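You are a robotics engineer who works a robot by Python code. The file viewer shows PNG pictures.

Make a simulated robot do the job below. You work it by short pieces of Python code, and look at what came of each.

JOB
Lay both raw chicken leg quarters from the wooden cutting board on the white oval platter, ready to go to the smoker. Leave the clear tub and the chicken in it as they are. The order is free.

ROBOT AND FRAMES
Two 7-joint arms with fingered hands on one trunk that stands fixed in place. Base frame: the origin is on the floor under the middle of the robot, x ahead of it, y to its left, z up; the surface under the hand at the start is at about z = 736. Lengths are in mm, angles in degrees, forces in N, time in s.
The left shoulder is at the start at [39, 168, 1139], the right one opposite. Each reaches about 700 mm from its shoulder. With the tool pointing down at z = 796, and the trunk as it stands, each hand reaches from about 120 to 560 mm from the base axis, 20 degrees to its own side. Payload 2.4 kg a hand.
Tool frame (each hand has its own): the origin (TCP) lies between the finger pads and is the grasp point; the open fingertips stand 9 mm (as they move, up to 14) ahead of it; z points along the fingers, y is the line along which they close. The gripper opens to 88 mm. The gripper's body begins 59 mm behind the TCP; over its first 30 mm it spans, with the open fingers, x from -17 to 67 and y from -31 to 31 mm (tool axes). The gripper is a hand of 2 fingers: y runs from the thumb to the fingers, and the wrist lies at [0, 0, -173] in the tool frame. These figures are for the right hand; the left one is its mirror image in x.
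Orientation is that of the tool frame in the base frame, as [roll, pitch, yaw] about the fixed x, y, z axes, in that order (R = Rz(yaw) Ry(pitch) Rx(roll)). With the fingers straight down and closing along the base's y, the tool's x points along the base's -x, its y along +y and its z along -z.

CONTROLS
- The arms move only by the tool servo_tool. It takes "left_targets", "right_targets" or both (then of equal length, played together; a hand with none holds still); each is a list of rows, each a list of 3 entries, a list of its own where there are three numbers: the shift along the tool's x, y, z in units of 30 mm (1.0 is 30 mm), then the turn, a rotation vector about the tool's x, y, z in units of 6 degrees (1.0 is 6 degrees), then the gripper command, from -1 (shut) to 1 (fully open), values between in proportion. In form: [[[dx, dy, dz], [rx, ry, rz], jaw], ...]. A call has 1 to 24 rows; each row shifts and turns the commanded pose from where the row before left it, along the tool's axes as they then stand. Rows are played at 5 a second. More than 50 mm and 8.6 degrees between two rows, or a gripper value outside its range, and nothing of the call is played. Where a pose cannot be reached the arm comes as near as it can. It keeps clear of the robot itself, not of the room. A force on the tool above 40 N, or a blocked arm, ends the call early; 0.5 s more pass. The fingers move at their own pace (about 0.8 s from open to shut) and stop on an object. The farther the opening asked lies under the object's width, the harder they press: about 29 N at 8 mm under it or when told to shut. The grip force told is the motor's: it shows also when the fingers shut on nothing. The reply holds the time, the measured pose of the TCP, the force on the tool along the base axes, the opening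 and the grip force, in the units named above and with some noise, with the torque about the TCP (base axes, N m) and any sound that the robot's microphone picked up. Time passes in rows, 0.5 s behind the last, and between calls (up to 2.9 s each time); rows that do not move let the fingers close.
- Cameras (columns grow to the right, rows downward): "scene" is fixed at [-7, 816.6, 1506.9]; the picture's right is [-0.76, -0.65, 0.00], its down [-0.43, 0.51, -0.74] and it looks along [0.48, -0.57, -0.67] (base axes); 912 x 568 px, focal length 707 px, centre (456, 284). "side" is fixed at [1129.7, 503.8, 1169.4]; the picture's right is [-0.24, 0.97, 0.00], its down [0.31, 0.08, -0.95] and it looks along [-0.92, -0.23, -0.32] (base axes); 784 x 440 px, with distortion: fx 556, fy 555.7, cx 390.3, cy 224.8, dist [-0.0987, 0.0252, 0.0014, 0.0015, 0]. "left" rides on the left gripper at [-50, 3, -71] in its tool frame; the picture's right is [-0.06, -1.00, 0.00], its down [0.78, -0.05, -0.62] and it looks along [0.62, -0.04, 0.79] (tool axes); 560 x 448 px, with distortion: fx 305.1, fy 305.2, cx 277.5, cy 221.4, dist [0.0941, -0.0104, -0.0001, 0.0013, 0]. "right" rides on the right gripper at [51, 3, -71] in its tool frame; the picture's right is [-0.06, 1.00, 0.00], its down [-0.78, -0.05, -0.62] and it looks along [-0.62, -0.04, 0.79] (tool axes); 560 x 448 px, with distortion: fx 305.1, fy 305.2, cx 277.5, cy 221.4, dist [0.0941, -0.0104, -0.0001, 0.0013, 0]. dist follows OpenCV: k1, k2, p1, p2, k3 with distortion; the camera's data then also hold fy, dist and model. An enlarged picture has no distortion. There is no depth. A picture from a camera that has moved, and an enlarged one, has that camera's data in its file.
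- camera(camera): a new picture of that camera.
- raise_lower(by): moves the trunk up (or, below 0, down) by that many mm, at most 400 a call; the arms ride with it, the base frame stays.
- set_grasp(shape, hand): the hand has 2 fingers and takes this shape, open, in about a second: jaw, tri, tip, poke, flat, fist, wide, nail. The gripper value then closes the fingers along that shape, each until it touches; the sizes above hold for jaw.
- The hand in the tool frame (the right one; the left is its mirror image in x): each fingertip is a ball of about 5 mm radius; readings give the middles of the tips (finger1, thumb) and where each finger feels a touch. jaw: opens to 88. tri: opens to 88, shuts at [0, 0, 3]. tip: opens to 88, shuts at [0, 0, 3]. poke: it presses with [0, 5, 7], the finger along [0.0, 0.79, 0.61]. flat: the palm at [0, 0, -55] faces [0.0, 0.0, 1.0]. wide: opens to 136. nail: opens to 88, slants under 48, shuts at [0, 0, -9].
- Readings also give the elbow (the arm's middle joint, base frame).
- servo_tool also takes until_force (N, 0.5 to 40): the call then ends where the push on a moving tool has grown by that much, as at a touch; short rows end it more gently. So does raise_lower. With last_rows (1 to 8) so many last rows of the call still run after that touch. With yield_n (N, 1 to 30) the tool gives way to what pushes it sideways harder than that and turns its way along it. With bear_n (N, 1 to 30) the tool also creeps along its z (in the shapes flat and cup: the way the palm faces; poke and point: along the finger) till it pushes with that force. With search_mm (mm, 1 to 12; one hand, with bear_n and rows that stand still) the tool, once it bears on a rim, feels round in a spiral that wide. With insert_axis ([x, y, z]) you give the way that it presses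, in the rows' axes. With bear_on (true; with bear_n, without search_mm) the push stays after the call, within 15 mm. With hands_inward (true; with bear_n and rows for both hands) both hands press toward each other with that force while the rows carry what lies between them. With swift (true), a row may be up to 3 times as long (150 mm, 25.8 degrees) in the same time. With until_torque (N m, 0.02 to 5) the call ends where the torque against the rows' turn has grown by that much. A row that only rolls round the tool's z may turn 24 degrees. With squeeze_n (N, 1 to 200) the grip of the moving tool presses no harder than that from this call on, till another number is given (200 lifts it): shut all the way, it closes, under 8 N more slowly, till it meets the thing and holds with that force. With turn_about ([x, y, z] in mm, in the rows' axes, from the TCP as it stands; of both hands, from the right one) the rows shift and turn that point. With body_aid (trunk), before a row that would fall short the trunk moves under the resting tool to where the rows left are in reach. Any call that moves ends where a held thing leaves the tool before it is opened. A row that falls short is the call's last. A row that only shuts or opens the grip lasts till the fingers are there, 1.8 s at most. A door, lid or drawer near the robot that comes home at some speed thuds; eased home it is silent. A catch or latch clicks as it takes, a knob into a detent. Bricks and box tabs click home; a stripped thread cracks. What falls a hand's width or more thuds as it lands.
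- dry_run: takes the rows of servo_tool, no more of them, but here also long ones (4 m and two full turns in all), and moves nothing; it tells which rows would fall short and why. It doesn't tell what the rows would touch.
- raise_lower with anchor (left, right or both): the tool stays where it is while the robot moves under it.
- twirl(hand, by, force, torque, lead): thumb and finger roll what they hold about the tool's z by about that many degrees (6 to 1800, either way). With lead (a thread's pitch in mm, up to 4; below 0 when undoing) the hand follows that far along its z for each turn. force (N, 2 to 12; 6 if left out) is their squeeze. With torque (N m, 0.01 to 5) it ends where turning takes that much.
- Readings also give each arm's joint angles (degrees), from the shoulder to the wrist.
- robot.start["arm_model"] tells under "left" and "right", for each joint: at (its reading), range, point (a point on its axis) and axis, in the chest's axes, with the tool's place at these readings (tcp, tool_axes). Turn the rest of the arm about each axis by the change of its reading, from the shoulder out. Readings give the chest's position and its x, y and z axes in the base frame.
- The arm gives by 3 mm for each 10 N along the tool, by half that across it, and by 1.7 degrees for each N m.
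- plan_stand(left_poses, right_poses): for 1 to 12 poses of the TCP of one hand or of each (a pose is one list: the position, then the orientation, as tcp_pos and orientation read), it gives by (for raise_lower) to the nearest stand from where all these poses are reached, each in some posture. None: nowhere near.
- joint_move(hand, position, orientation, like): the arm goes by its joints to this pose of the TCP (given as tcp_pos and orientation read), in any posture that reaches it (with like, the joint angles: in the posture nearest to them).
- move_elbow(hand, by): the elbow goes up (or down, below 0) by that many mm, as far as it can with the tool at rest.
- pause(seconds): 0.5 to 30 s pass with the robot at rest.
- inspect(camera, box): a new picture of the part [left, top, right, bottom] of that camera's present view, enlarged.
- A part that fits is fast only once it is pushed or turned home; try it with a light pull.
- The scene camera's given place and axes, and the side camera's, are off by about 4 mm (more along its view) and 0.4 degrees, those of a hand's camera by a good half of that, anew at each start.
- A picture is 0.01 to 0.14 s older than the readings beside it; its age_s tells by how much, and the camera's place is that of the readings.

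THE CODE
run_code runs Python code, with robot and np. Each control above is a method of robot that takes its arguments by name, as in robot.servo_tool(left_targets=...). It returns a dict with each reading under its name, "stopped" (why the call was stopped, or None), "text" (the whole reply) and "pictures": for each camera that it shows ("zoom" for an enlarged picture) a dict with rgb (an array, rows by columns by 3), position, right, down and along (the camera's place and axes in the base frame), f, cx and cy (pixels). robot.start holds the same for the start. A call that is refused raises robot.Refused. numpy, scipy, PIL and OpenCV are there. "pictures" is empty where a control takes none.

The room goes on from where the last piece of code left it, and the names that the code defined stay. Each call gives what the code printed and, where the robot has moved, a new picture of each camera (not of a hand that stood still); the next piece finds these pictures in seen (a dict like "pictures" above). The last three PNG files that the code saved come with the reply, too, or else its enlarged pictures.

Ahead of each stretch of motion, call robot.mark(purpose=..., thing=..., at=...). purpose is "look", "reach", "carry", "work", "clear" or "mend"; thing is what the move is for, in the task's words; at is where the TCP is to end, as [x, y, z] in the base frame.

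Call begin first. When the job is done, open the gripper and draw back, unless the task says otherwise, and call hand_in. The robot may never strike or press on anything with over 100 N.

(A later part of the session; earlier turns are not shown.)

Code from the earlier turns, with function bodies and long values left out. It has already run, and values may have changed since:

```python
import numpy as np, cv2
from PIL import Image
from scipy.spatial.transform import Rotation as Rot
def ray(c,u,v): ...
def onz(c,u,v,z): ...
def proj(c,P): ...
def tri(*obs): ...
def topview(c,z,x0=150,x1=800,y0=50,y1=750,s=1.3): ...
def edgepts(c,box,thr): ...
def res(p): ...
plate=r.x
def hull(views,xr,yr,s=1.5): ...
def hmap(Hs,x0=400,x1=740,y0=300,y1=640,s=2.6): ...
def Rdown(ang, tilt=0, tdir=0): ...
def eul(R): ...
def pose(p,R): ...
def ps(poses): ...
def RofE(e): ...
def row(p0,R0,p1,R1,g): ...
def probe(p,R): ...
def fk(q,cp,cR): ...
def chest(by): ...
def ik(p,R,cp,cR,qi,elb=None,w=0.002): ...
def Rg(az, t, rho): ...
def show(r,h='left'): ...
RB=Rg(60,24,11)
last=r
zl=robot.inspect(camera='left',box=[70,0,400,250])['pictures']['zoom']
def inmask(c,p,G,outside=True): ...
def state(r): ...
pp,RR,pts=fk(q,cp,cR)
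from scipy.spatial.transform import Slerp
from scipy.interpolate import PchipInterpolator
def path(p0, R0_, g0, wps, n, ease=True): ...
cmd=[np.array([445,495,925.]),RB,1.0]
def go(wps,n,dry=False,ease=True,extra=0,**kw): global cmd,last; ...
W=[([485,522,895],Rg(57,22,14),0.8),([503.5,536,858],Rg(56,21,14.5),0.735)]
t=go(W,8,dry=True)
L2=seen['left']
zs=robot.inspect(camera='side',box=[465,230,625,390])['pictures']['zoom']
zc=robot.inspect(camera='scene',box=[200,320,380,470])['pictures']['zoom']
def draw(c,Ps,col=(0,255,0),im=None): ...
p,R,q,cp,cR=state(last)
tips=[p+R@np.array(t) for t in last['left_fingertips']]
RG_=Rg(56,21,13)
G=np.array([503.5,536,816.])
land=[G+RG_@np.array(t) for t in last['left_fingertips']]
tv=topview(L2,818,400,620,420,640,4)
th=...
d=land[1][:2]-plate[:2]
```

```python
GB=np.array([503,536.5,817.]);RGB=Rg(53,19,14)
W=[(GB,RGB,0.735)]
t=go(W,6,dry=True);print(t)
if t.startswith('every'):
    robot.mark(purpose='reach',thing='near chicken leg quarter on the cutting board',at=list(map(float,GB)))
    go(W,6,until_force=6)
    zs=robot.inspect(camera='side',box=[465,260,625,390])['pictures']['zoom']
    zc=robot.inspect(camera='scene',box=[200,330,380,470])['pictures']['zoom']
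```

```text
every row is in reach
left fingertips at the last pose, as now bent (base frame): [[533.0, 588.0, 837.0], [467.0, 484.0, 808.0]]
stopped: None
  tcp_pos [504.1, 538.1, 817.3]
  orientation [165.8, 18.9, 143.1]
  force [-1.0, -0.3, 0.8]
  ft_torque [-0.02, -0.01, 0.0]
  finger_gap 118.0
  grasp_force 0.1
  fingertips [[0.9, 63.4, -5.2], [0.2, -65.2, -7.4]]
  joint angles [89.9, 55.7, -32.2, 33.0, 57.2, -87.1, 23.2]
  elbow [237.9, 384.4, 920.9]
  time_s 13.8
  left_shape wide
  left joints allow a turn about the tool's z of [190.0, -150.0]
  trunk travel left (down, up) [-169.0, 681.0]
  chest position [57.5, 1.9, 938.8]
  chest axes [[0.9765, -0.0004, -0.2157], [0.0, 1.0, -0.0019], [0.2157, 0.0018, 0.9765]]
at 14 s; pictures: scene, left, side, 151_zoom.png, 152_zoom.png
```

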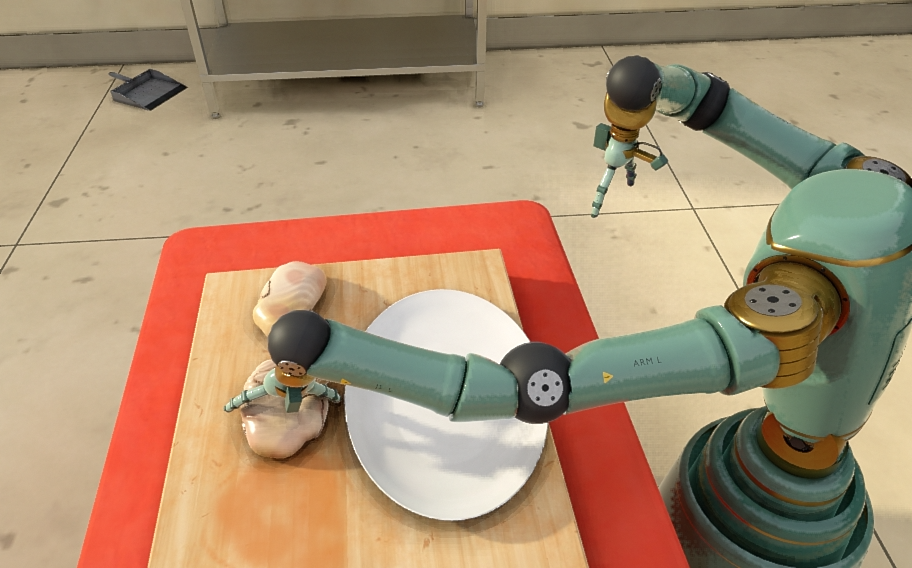

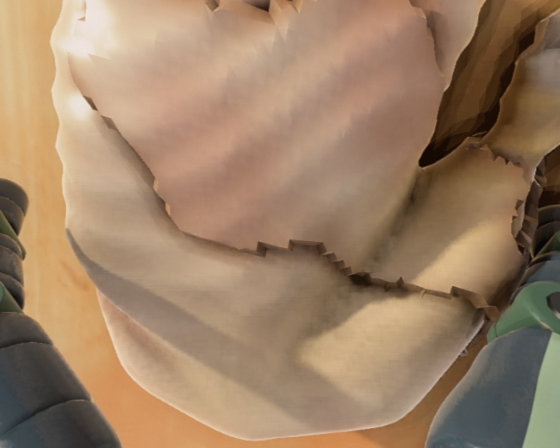

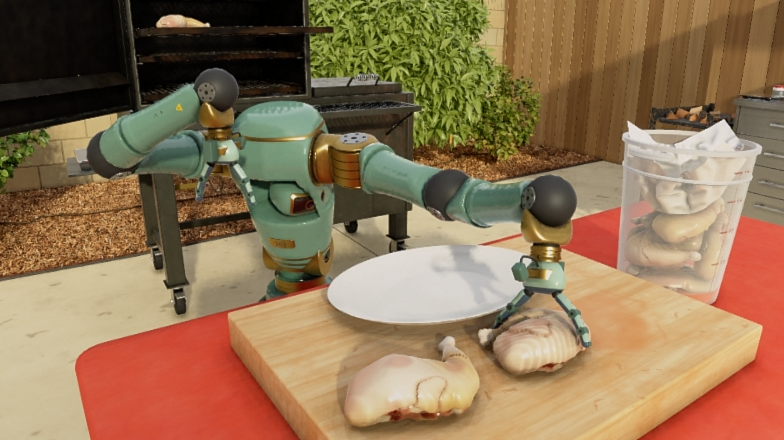

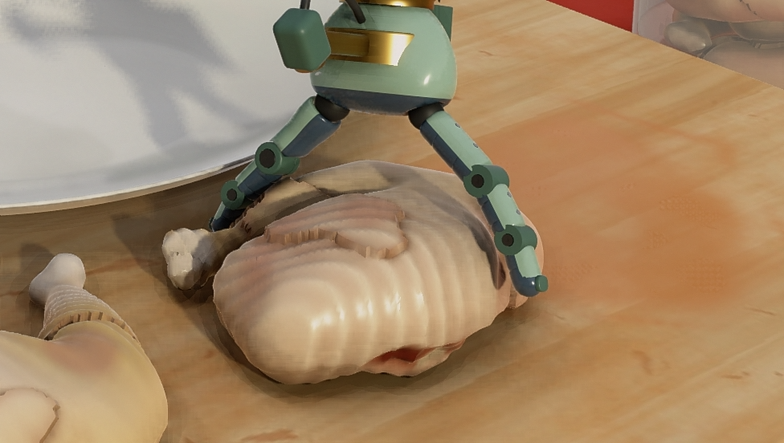

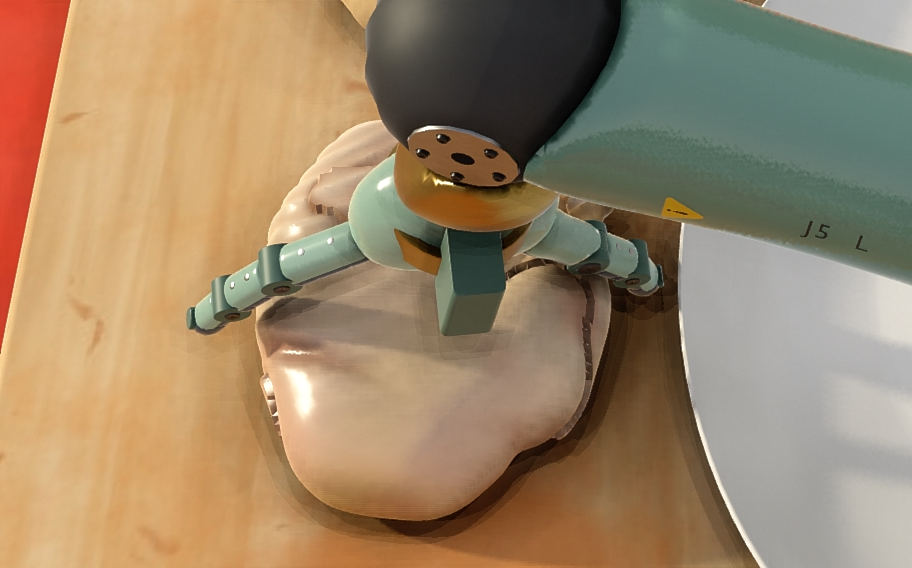

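```python
GB=np.array([502,535,813.]);RGB=Rg(53,19,12.5)
rows=path(cmd[0],cmd[1],cmd[2],[(GB,RGB,0.72)],2,ease=False)+[[[0,0,0],[0,0,0],-1.0]]*3
t=robot.dry_run(left_targets=rows)['text'];print(t)
if t.startswith('every'):
    r=robot.servo_tool(left_targets=rows);last=r;show(r);cmd=[GB,RGB,-1.0]
    zs=robot.inspect(camera='side',box=[465,260,625,390])['pictures']['zoom']
    zc=robot.inspect(camera='scene',box=[200,330,380,470])['pictures']['zoom']
```

```text
every row is in reach
left fingertips at the last pose, as now bent (base frame): [[533.0, 587.0, 831.0], [465.0, 482.0, 806.0]]
stopped: None
  tcp_pos [503.0, 535.4, 814.5]
  orientation [167.5, 19.1, 143.0]
  force [0.0, 0.3, 5.3]
  ft_torque [-0.06, 0.03, 0.04]
  finger_gap 97.0
  grasp_force 29.0
  fingertips [[0.3, 50.2, 1.7], [0.4, -50.9, 1.7]]
  joint angles [91.2, 54.9, -32.4, 30.3, 57.1, -87.8, 21.8]
  elbow [240.0, 380.6, 925.6]
  time_s 15.6
  left_mean force [-0.3, -0.74, 1.63]
  left_shape wide
  left_touch [None, [2.9, -56.0, 6.2]]
  left joints allow a turn about the tool's z of [190.0, -150.0]
  trunk travel left (down, up) [-169.0, 681.0]
  chest position [57.1, 1.5, 938.9]
  chest axes [[0.9766, -0.0003, -0.2153], [0.0, 1.0, -0.0014], [0.2153, 0.0013, 0.9766]]
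at 16 s; pictures: scene, left, side, 156_zoom.png, 157_zoom.png
```

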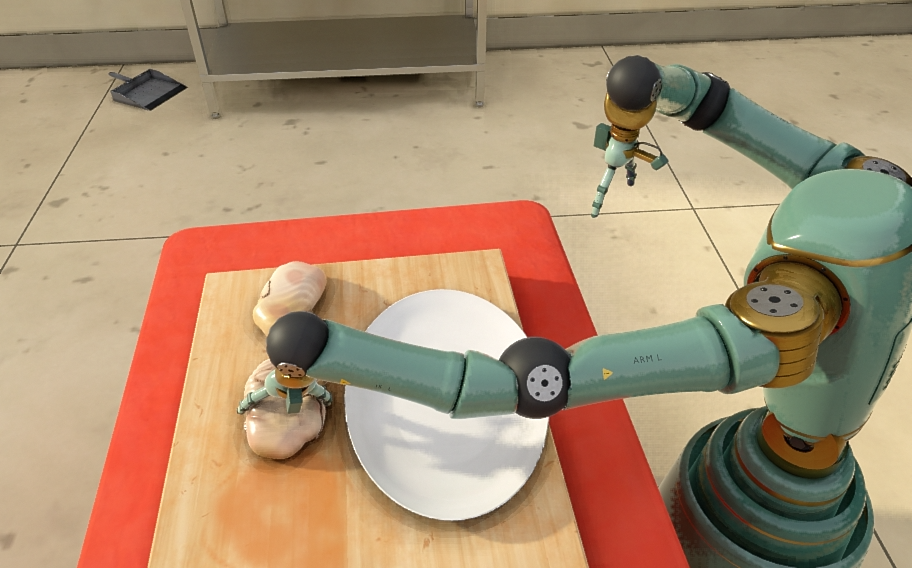

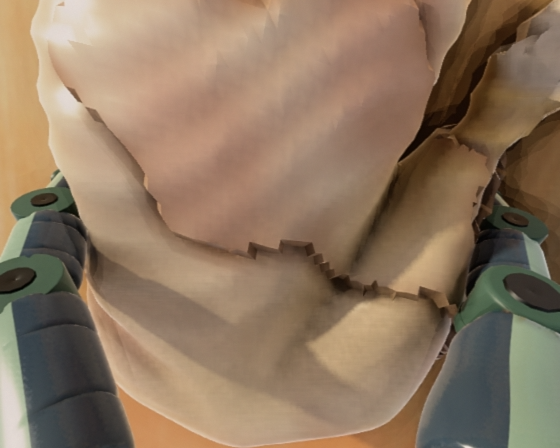

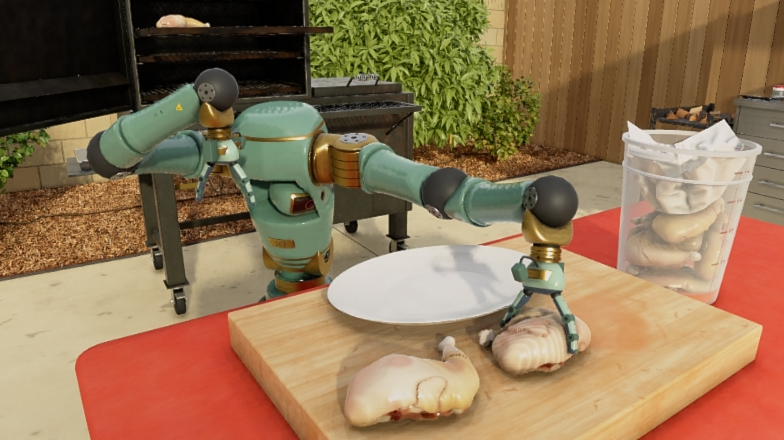

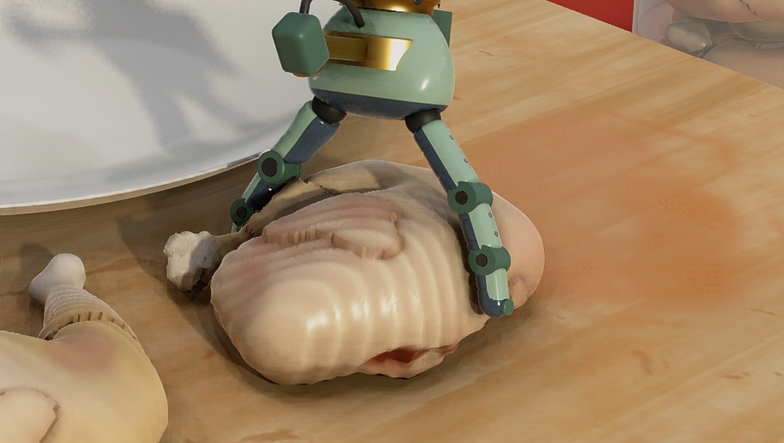

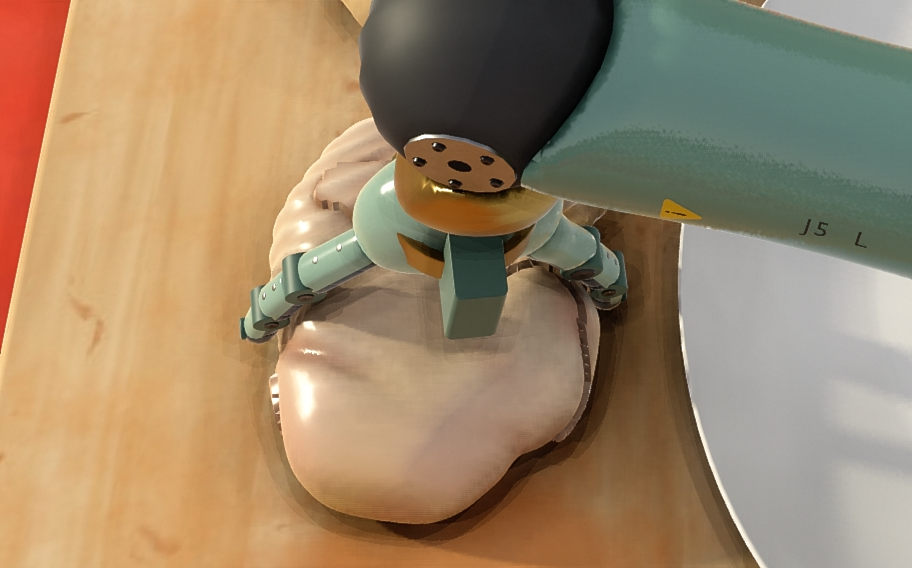

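```python
W=[([501.5,534.5,840],Rg(53,19,13.5),-1),([495,528,872],Rg(53,19,13.5),-1)]
t=go(W,7,dry=True);print(t)
if t.startswith('every'):
    robot.mark(purpose='carry',thing='near chicken leg quarter to the white platter',at=[320,440,830])
    go(W,7)
    zs=robot.inspect(camera='side',box=[455,220,635,390])['pictures']['zoom']
    zc=robot.inspect(camera='scene',box=[200,310,400,480])['pictures']['zoom']
```

```text
every row is in reach
left fingertips at the last pose, as now bent (base frame): [[507.0, 545.0, 875.0], [488.0, 517.0, 870.0]]
stopped: None
  tcp_pos [495.7, 528.7, 871.3]
  orientation [166.8, 19.1, 143.1]
  force [0.4, -0.4, -4.0]
  ft_torque [-0.04, -0.08, 0.0]
  finger_gap 28.8
  grasp_force 29.3
  fingertips [[0.4, 19.2, 2.3], [0.3, -10.9, -1.2]]
  joint angles [97.0, 56.4, -32.7, 36.6, 54.7, -95.9, 25.9]
  elbow [234.7, 385.2, 944.1]
  time_s 18.9
  left_shape wide
  left joints allow a turn about the tool's z of [200.0, -150.0]
  trunk travel left (down, up) [-169.0, 681.0]
  chest position [58.8, 2.4, 939.5]
  chest axes [[0.9764, -0.0005, -0.2161], [0.0, 1.0, -0.0023], [0.2161, 0.0022, 0.9764]]
at 19 s; pictures: scene, left, side, 161_zoom.png, 162_zoom.png
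```

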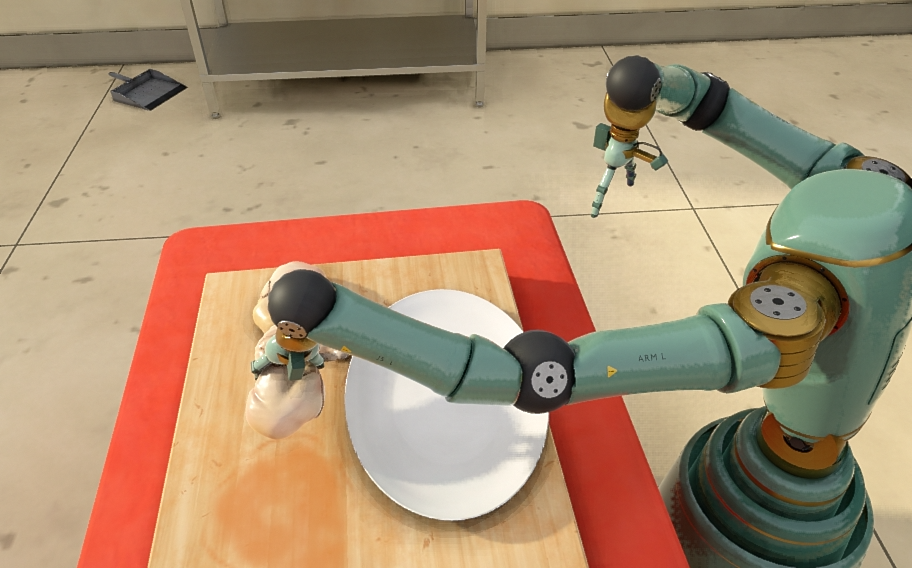

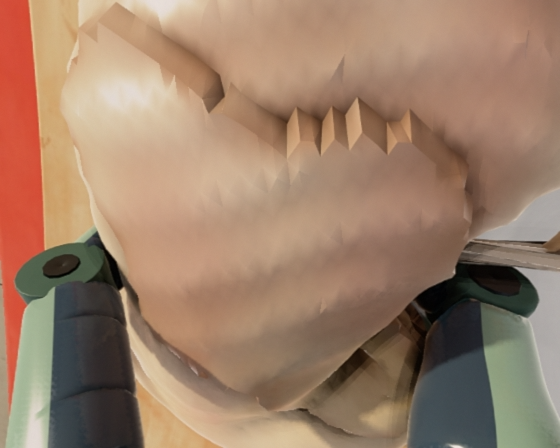

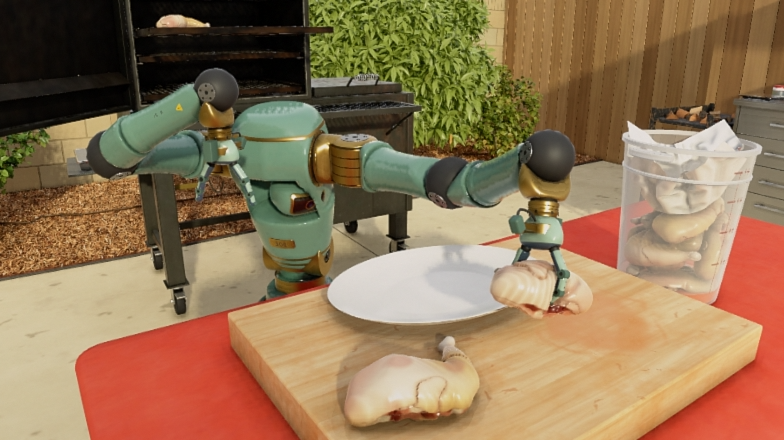

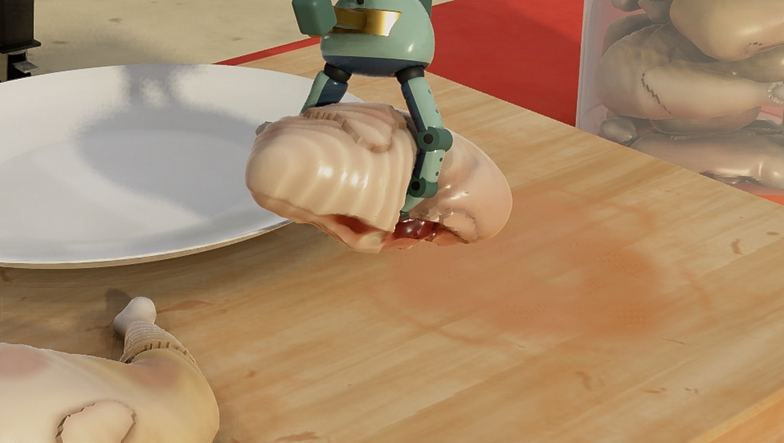

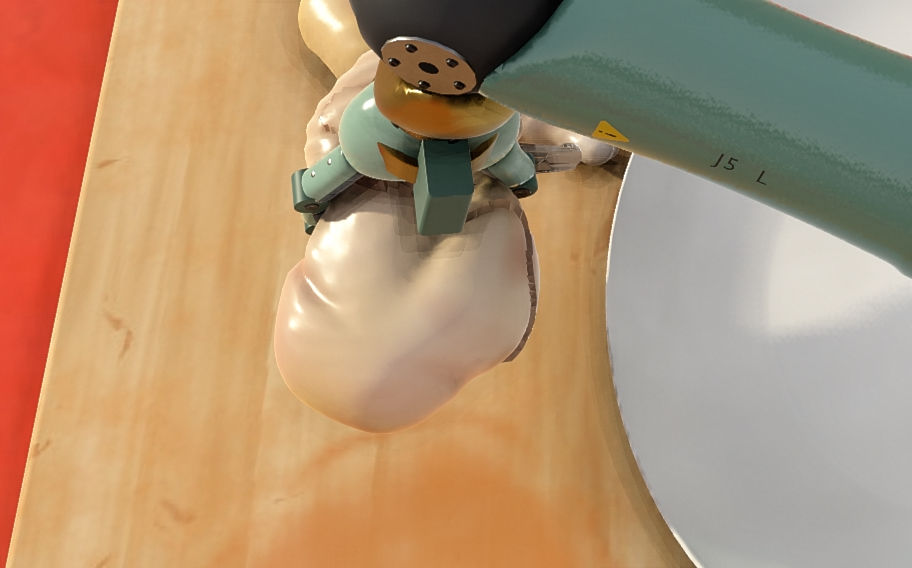

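```python
for u,v in [(378,251),(470,243),(300,222),(262,200)]:
    o,d=ray(zs,u,v);print([(o+d*(x-o[0])/d[0]).round() for x in (470,500,530)])
def pl(a,b): 
    th=plate[4];return plate[:2]+a*np.array([np.cos(th),np.sin(th)])+b*np.array([-np.sin(th),np.cos(th)])
PB=pl(-72,5);print(PB)
W=[([470,510,892],Rg(57,19,13),-1),([385,472,895],Rg(72,19,12.5),-1),([PB[0],PB[1],868],Rg(85,19,12.5),-1)]
print(go(W,16,dry=True))
p,R,q,cp,cR=state(last)
qq=q.copy()
for w in W+[([PB[0],PB[1],825],Rg(85,19,12.5),-1)]:
    o=ik(np.array(w[0],float),w[1],cp,cR,qq);qq=o[0];print(o)
```

```text
[array([470., 539., 831.]), array([500., 537., 846.]), array([530., 536., 861.])]
[array([470., 582., 840.]), array([500., 578., 855.]), array([530., 575., 870.])]
[array([470., 500., 842.]), array([500., 500., 857.]), array([530., 500., 872.])]
[array([470., 481., 852.]), array([500., 482., 866.]), array([530., 483., 881.])]
[318.2419942  449.47871449]
every row is in reach
left fingertips at the last pose, as now bent (base frame): [[319.0, 470.0, 870.0], [318.0, 439.0, 866.0]]
(array([  88.5,   63.3,  -29.2,   55.8,   60.4, -101.9,   39.7]), 0.0, array([211., 404., 927.]), 485)
(array([ 78.8,  91.6, -41.9,  94.1,  85.1, -93. ,  75.6]), 0.0, array([ 93., 439., 950.]), 395)
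(array([ 80.9, 110. , -54.6, 115.8,  89.2, -82.6,  96. ]), 0.0, array([ 15., 430., 977.]), 323)
(array([ 79.2, 111.6, -63.1, 118.4,  85.4, -73. ,  98. ]), 0.0, array([  9., 429., 977.]), 314)
at 19 s; pictures: scene, side
```

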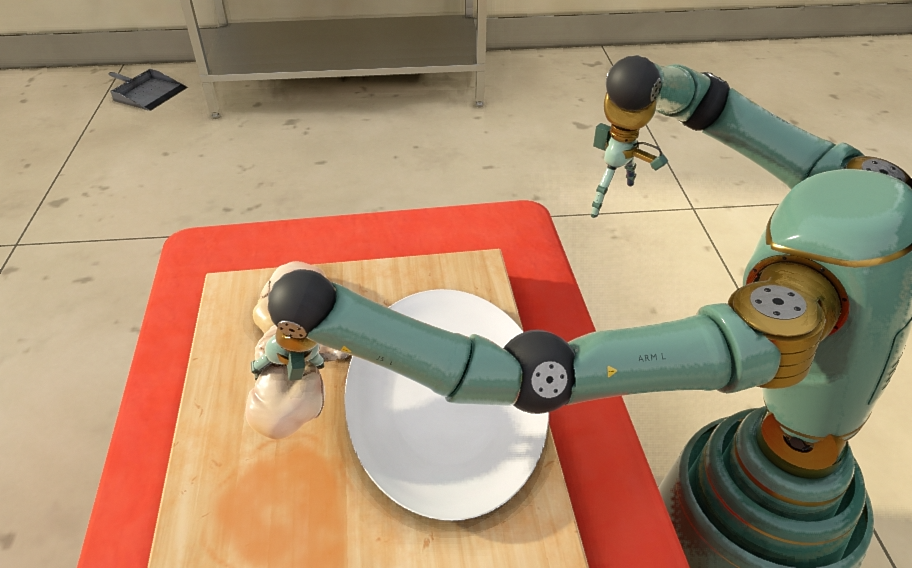

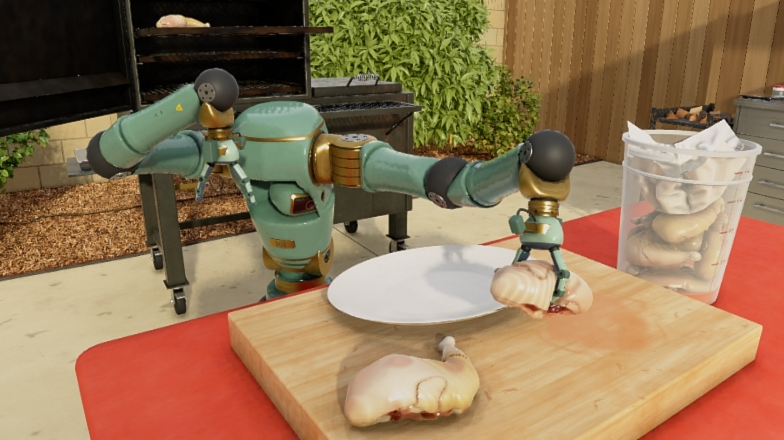

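```python
W=[([470,510,888],Rg(57,19,13),-1),([385,472,890],Rg(72,19,12.5),-1),([PB[0],PB[1],868],Rg(85,19,12.5),-1)]
robot.mark(purpose='carry',thing='near chicken leg quarter to the white platter',at=[float(PB[0]),float(PB[1]),830])
go(W,16)
zs=robot.inspect(camera='side',box=[380,190,580,340])['pictures']['zoom']
zc=robot.inspect(camera='scene',box=[320,350,580,540])['pictures']['zoom']
```

```text
stopped: None
  tcp_pos [317.7, 450.3, 869.1]
  orientation [167.3, 18.9, 174.7]
  force [0.8, -0.7, -4.0]
  ft_torque [0.03, -0.05, 0.0]
  finger_gap 26.0
  grasp_force 28.9
  fingertips [[0.2, 17.2, 2.0], [0.1, -10.4, -1.4]]
  joint angles [64.1, 115.7, -45.0, 116.5, 94.2, -73.4, 96.0]
  elbow [4.3, 421.2, 1014.4]
  time_s 22.8
  left_shape wide
  left joints allow a turn about the tool's z of [260.0, -90.0]
  trunk travel left (down, up) [-169.0, 681.0]
  chest position [55.7, 1.8, 939.9]
  chest axes [[0.9769, -0.0004, -0.2135], [0.0, 1.0, -0.0021], [0.2135, 0.0021, 0.9769]]
at 23 s; pictures: scene, left, side, 167_zoom.png, 168_zoom.png
```

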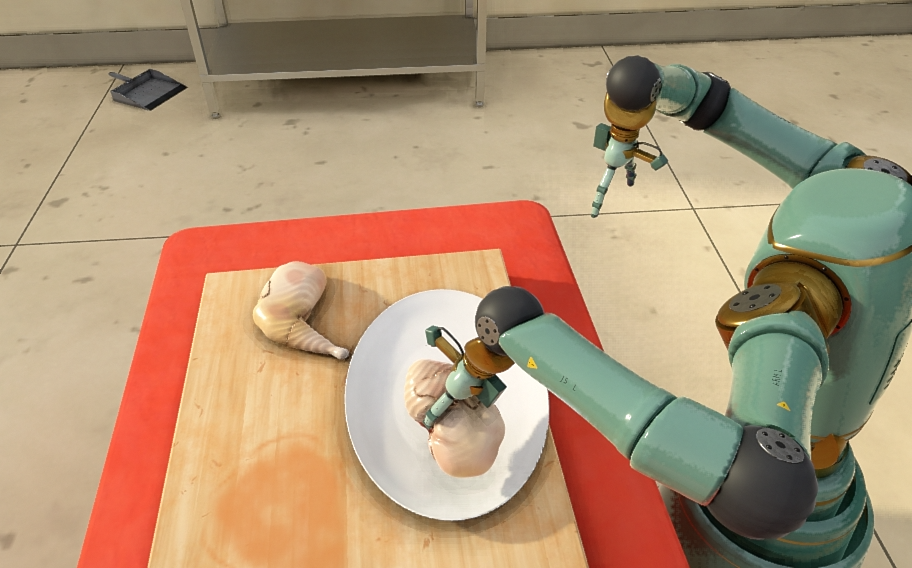

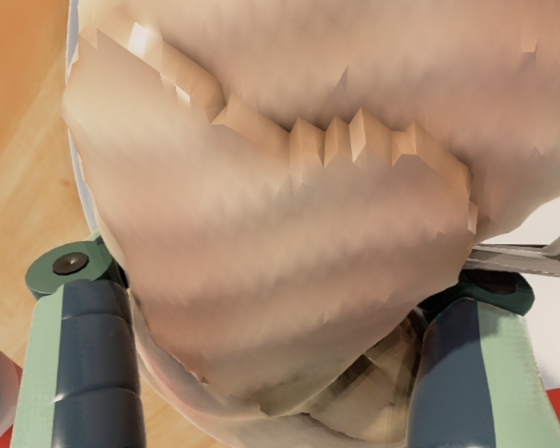

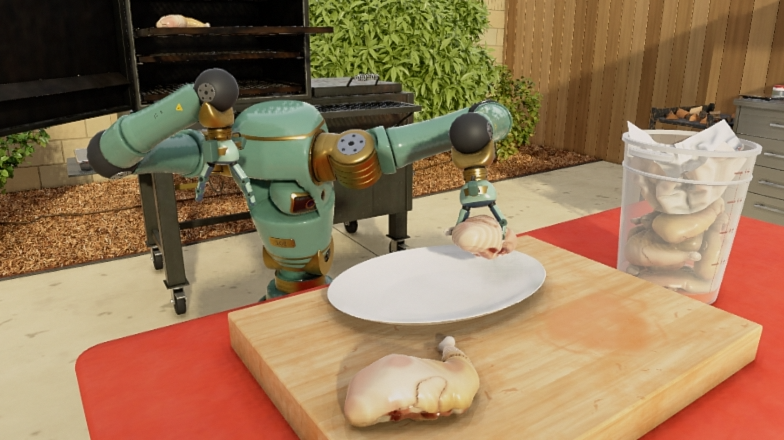

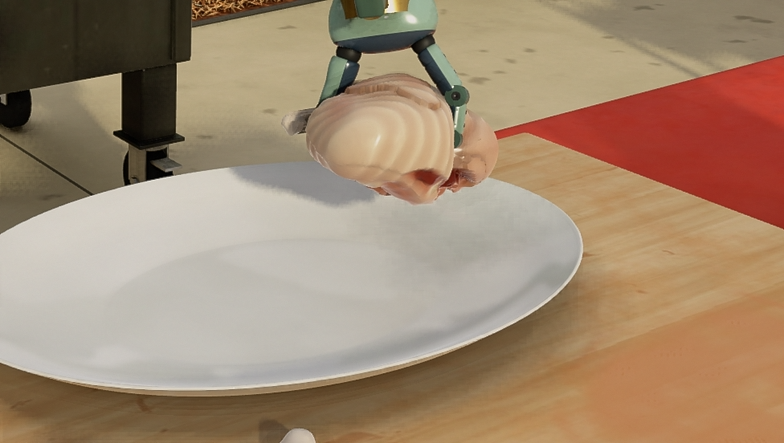

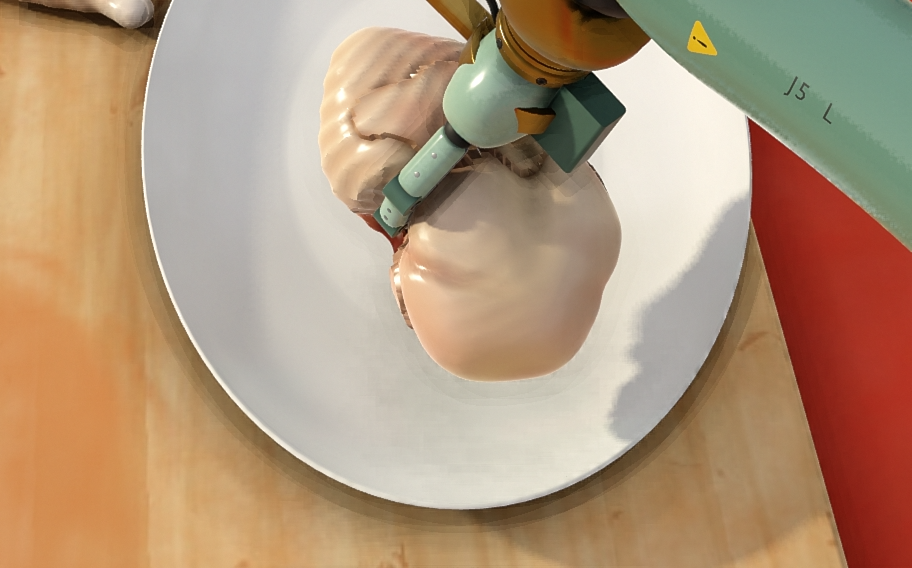

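```python
robot.mark(purpose='carry',thing='near chicken leg quarter onto the white platter',at=[float(PB[0]),float(PB[1]),826])
go([([PB[0],PB[1],823],Rg(85,19,11),-1)],7,until_force=3.5)
zs=robot.inspect(camera='side',box=[380,190,580,340])['pictures']['zoom']
zc=robot.inspect(camera='scene',box=[320,350,580,540])['pictures']['zoom']
```

```text
stopped: stopped in row 7 (left hand): the force on the tool changed by as much as was asked; the commanded pose now lies on the row's line, as far along as the tool got
  tcp_pos [318.0, 450.1, 827.5]
  orientation [168.9, 18.8, 175.2]
  force [0.9, -0.6, -2.6]
  ft_torque [0.02, 0.05, -0.04]
  finger_gap 25.9
  grasp_force 28.7
  fingertips [[-0.1, 17.4, 0.6], [0.1, -10.4, -1.4]]
  joint angles [63.2, 115.8, -53.1, 117.8, 91.5, -65.2, 97.0]
  elbow [7.1, 422.3, 1012.0]
  time_s 25.5
  left_shape wide
  left joints allow a turn about the tool's z of [260.0, -70.0]
  trunk travel left (down, up) [-170.0, 680.0]
  chest position [55.7, 1.5, 939.9]
  chest axes [[0.9769, -0.0004, -0.2136], [0.0, 1.0, -0.0018], [0.2136, 0.0018, 0.9769]]
  stopped in row 7 (left hand) the force on the tool changed by as much as was asked; the commanded pose now lies on the row's line, as far along as the tool got
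at 25 s; pictures: scene, left, side, 171_zoom.png, 172_zoom.png
```

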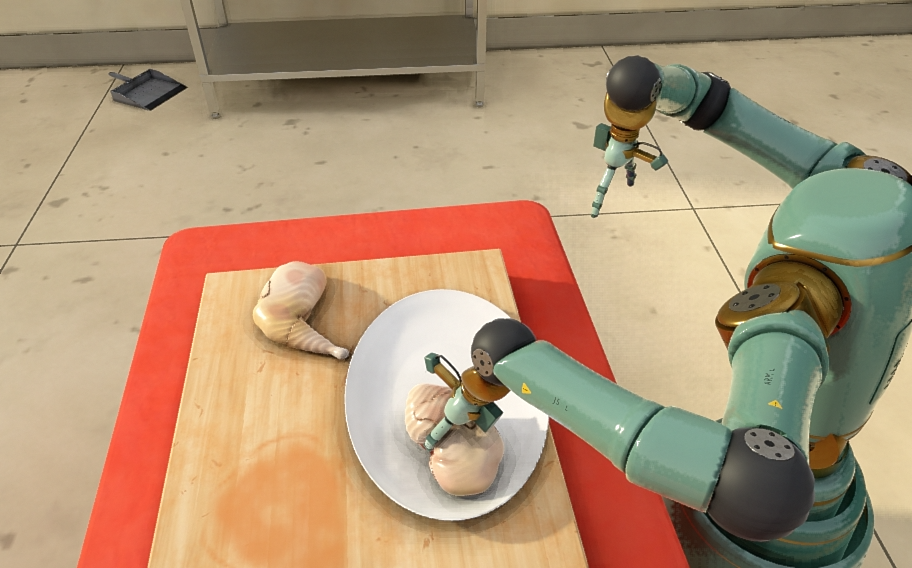

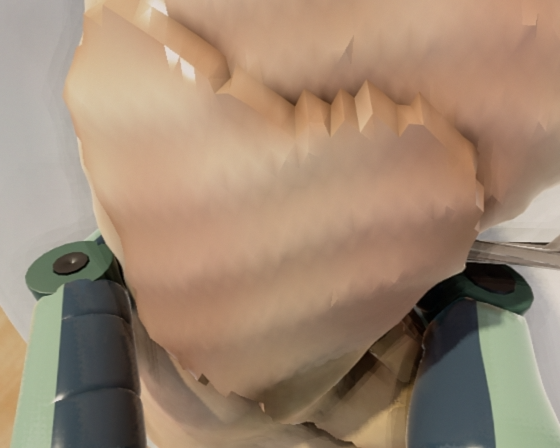

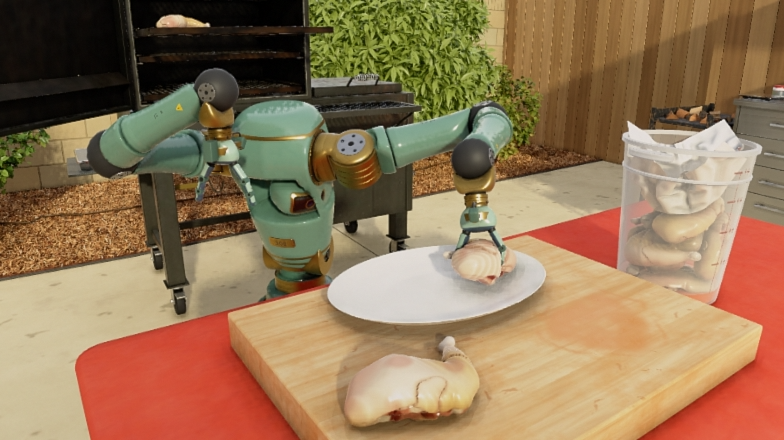

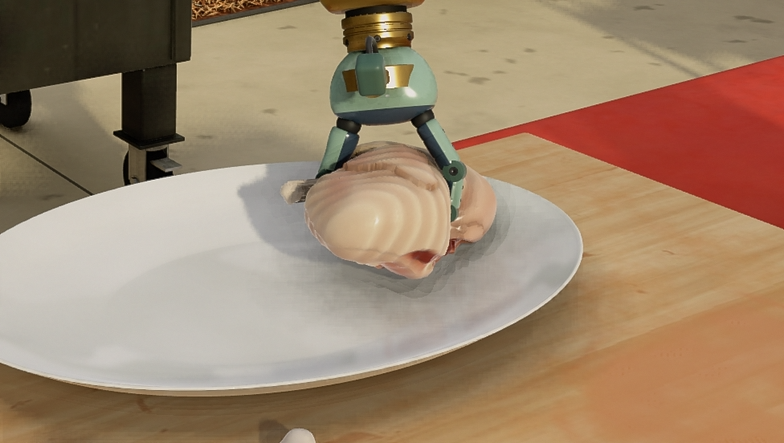

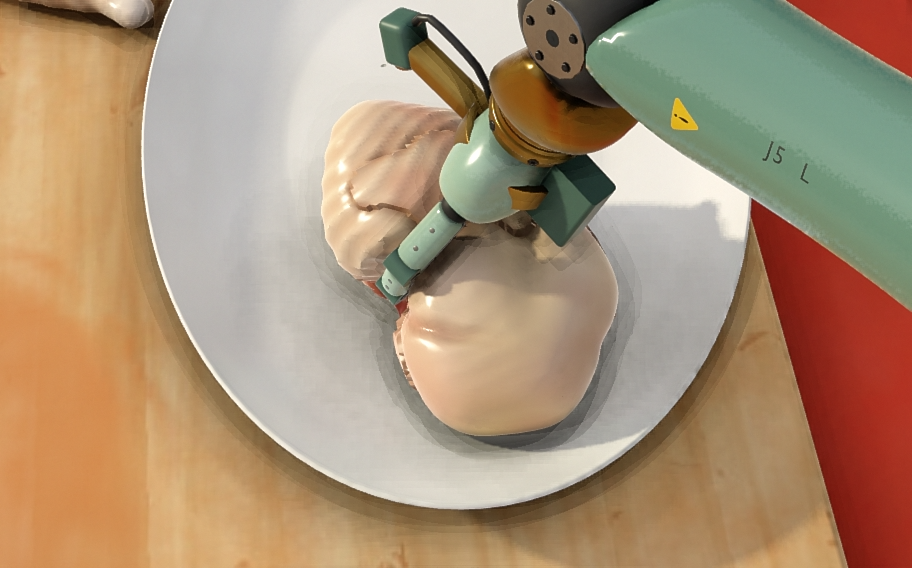

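```python
robot.mark(purpose='clear',thing='near chicken leg quarter on the white platter',at=[318,450,825])
cmd[2]=-0.65
go([([318,450,824.5],cmd[1],0.8)],9,ease=False)
zs=robot.inspect(camera='side',box=[380,190,580,340])['pictures']['zoom']
zc=robot.inspect(camera='scene',box=[320,350,580,540])['pictures']['zoom']
```

```text
stopped: None
  tcp_pos [317.9, 449.5, 823.0]
  orientation [169.0, 19.1, 175.2]
  force [0.4, -0.1, 0.9]
  ft_torque [-0.04, -0.02, 0.03]
  finger_gap 122.9
  grasp_force 0.0
  fingertips [[-0.2, 65.6, -7.6], [-0.8, -66.5, -7.9]]
  joint angles [63.1, 115.7, -53.8, 118.0, 91.1, -64.4, 97.4]
  elbow [6.9, 420.3, 1011.0]
  time_s 31.0
  left_shape wide
  left joints allow a turn about the tool's z of [270.0, -70.0]
  trunk travel left (down, up) [-170.0, 680.0]
  chest position [55.4, 1.4, 939.9]
  chest axes [[0.977, -0.0004, -0.2133], [0.0, 1.0, -0.0017], [0.2133, 0.0017, 0.977]]
at 31 s; pictures: scene, left, side, 175_zoom.png, 176_zoom.png
```

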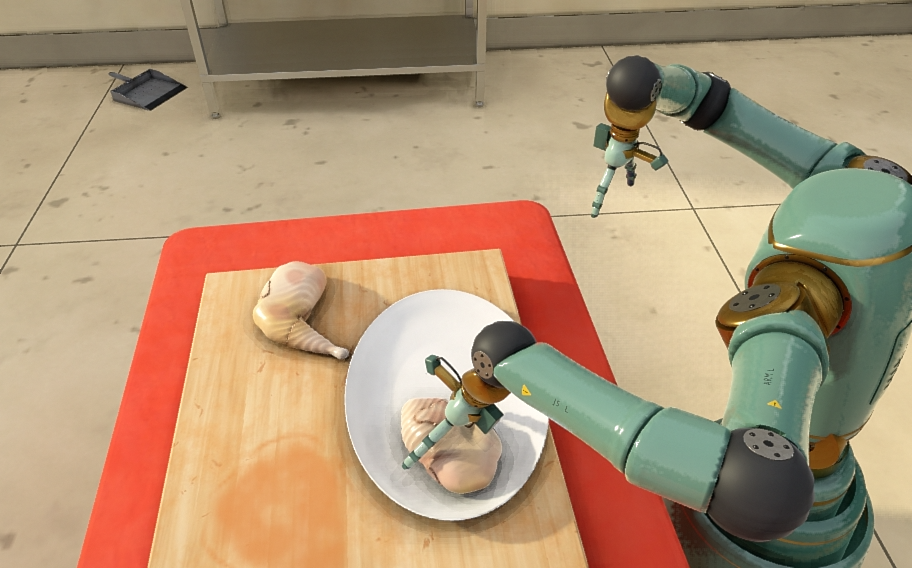

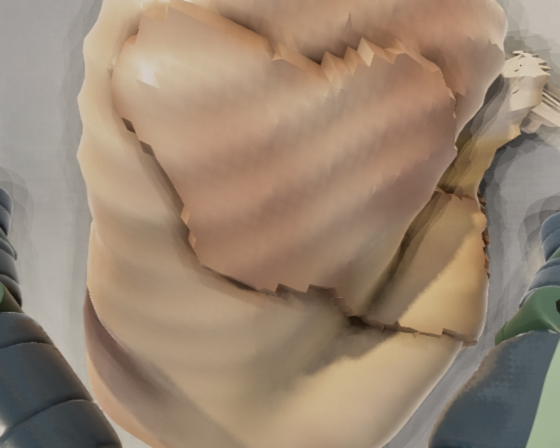

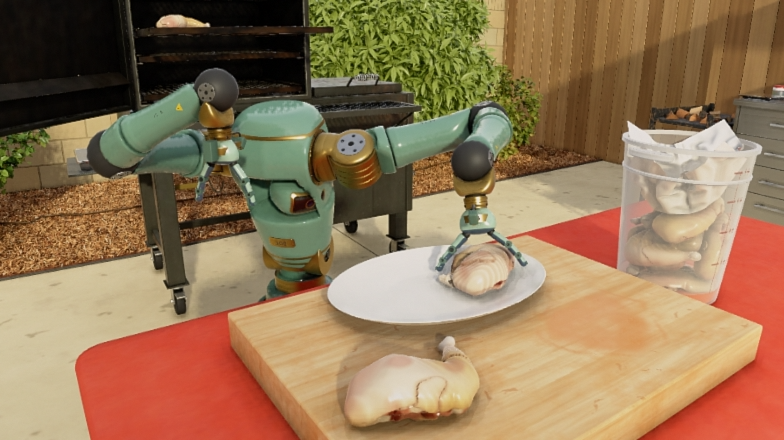

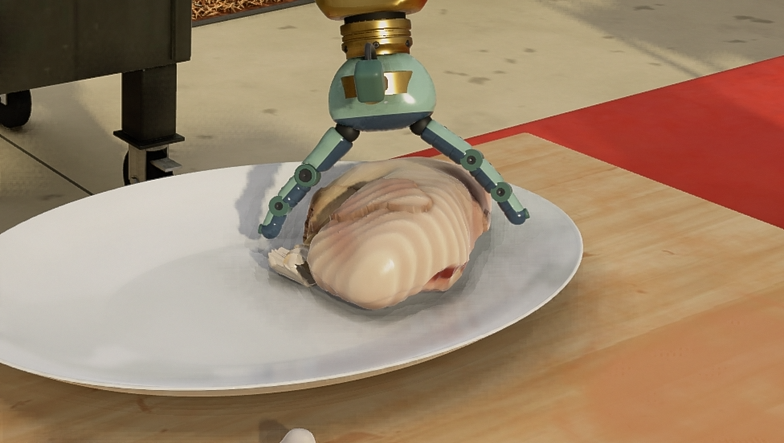

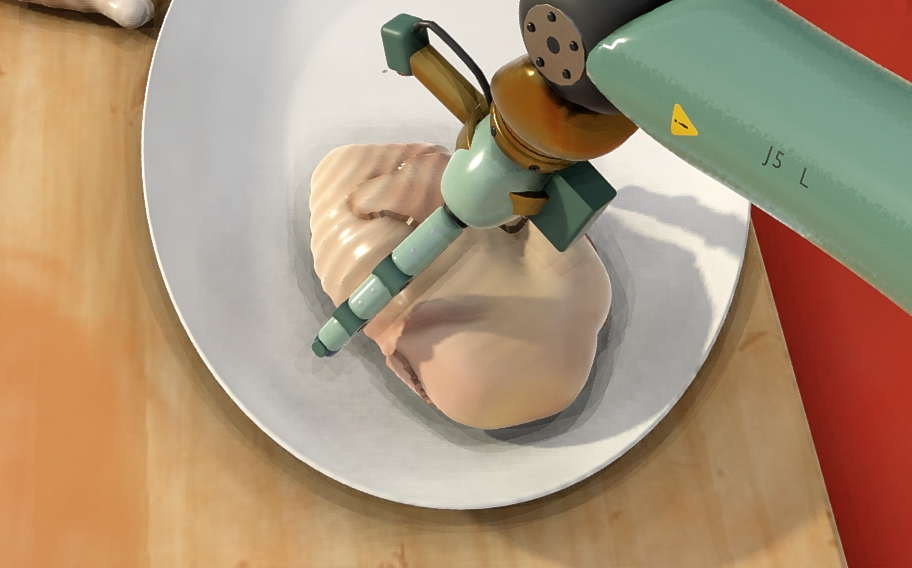

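```python
p,R,q,cp,cR=state(last);sh=fk(q,cp,cR)[2][1];print(sh)
for az,t,rho,G in ((62,45,10,[620,437,814]),(65,43,8,[618,437,814]),(68,42,6,[616,438,814]),(60,42,13,[620,437,816]),(72,40,4,[612,440,812])):
    R1=Rg(az,t,rho);G=np.array(G,float);y=R1[:,1]
    print(az,t,rho,'real az',np.degrees(np.arctan2(y[1],y[0])).round(),'elev',np.degrees(np.arcsin(y[2])).round(1),np.linalg.norm(G-173*R1[:,2]-sh).round(1),ik(G,R1,cp,cR,np.array([110,60,-110,35,110,-40,40.]),elb=955))
W=[([320,450,872],Rg(85,21,10),0.8),([380,450,905],Rg(80,27,9),0.7),([520,445,900],Rg(68,40,8),0.5),([585,440,872],Rg(65,43,8),0.47)]
print(go(W,18,dry=True))
```

```text
[ 71.8341131  167.19416554 936.56905237]
62 45 10 real az 69.0 elev 7.1 522.3 (array([ 109.8,   42.4, -132.7,   20. ,  164. ,  -51.6,   24.4]), 0.5, array([286., 335., 947.]), 522)
65 43 8 real az 70.0 elev 5.8 522.9 (array([ 110.2,   41.2, -135.3,   18.5,  164. ,  -53.4,   27.8]), 0.6, array([289., 331., 947.]), 522)
68 42 6 real az 72.0 elev 4.5 523.3 (array([ 110.3,   40.6, -136.6,   17.6,  164. ,  -54.6,   30.5]), 0.7, array([290., 329., 948.]), 522)
60 42 13 real az 69.0 elev 9.6 520.9 (array([ 112.4,   41.7, -138.5,   22.2,  164. ,  -50.2,   25.7]), 0.0, array([286., 333., 955.]), 521)
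72 40 4 real az 75.0 elev 3.1 522.6 (array([ 111.4,   40.4, -139.9,   18.4,  164. ,  -54.9,   34.9]), 0.4, array([290., 329., 951.]), 522)
every row is in reach
left fingertips at the last pose, as now bent (base frame): [[602.0, 501.0, 883.0], [557.0, 377.0, 870.0]]
at 31 s; pictures: scene, side
```

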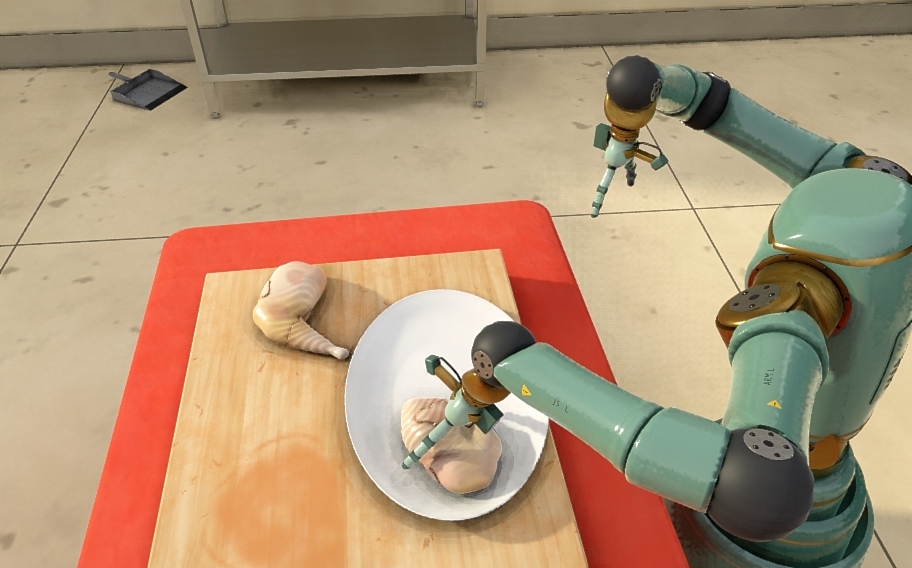

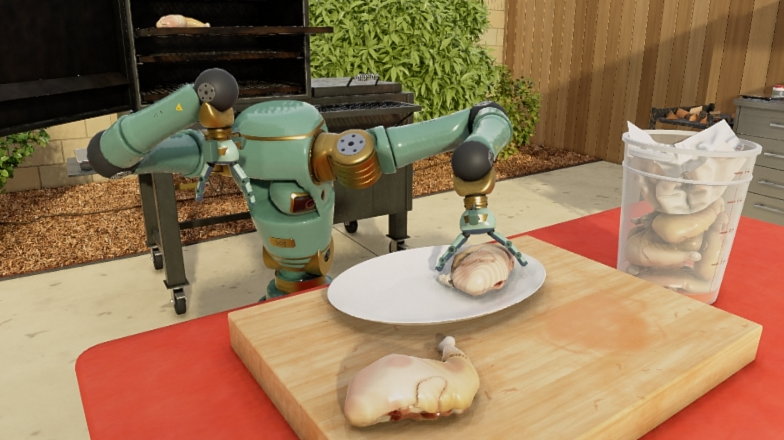

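```python
W1=[([318,450,870],Rg(85,21,10),0.8)]
W=[([320,450,872],Rg(85,21,10),0.8),([380,450,905],Rg(80,28,9),0.7),([520,445,898],Rg(68,42,9),0.5),([588,440,872],Rg(64,47,10),0.47)]
t=go(W,18,dry=True);print(t)
if t.startswith('every'):
    robot.mark(purpose='reach',thing='far chicken leg quarter on the cutting board',at=[588,440,872])
    go(W,18)
    zs=robot.inspect(camera='side',box=[380,220,560,330])['pictures']['zoom']
    zc=robot.inspect(camera='scene',box=[330,370,560,530])['pictures']['zoom']
```

```text
every row is in reach
left fingertips at the last pose, as now bent (base frame): [[604.0, 502.0, 884.0], [561.0, 377.0, 868.0]]
stopped: None
  tcp_pos [588.8, 438.9, 871.4]
  orientation [169.9, 47.1, 153.7]
  force [-0.3, 0.3, -0.7]
  ft_torque [0.02, 0.0, -0.01]
  finger_gap 100.5
  grasp_force 0.0
  fingertips [[-0.4, 56.2, -1.3], [0.5, -56.2, -0.9]]
  joint angles [81.3, 53.2, -27.2, 52.7, 71.7, -72.7, 52.5]
  elbow [244.5, 377.8, 898.5]
  time_s 35.1
  left_shape wide
  left joints allow a turn about the tool's z of [220.0, -120.0]
  trunk travel left (down, up) [-170.0, 680.0]
  chest position [56.0, 1.8, 940.5]
  chest axes [[0.9767, -0.0004, -0.2145], [0.0, 1.0, -0.0017], [0.2145, 0.0016, 0.9767]]
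at 35 s; pictures: scene, left, side, 182_zoom.png, 183_zoom.png
```

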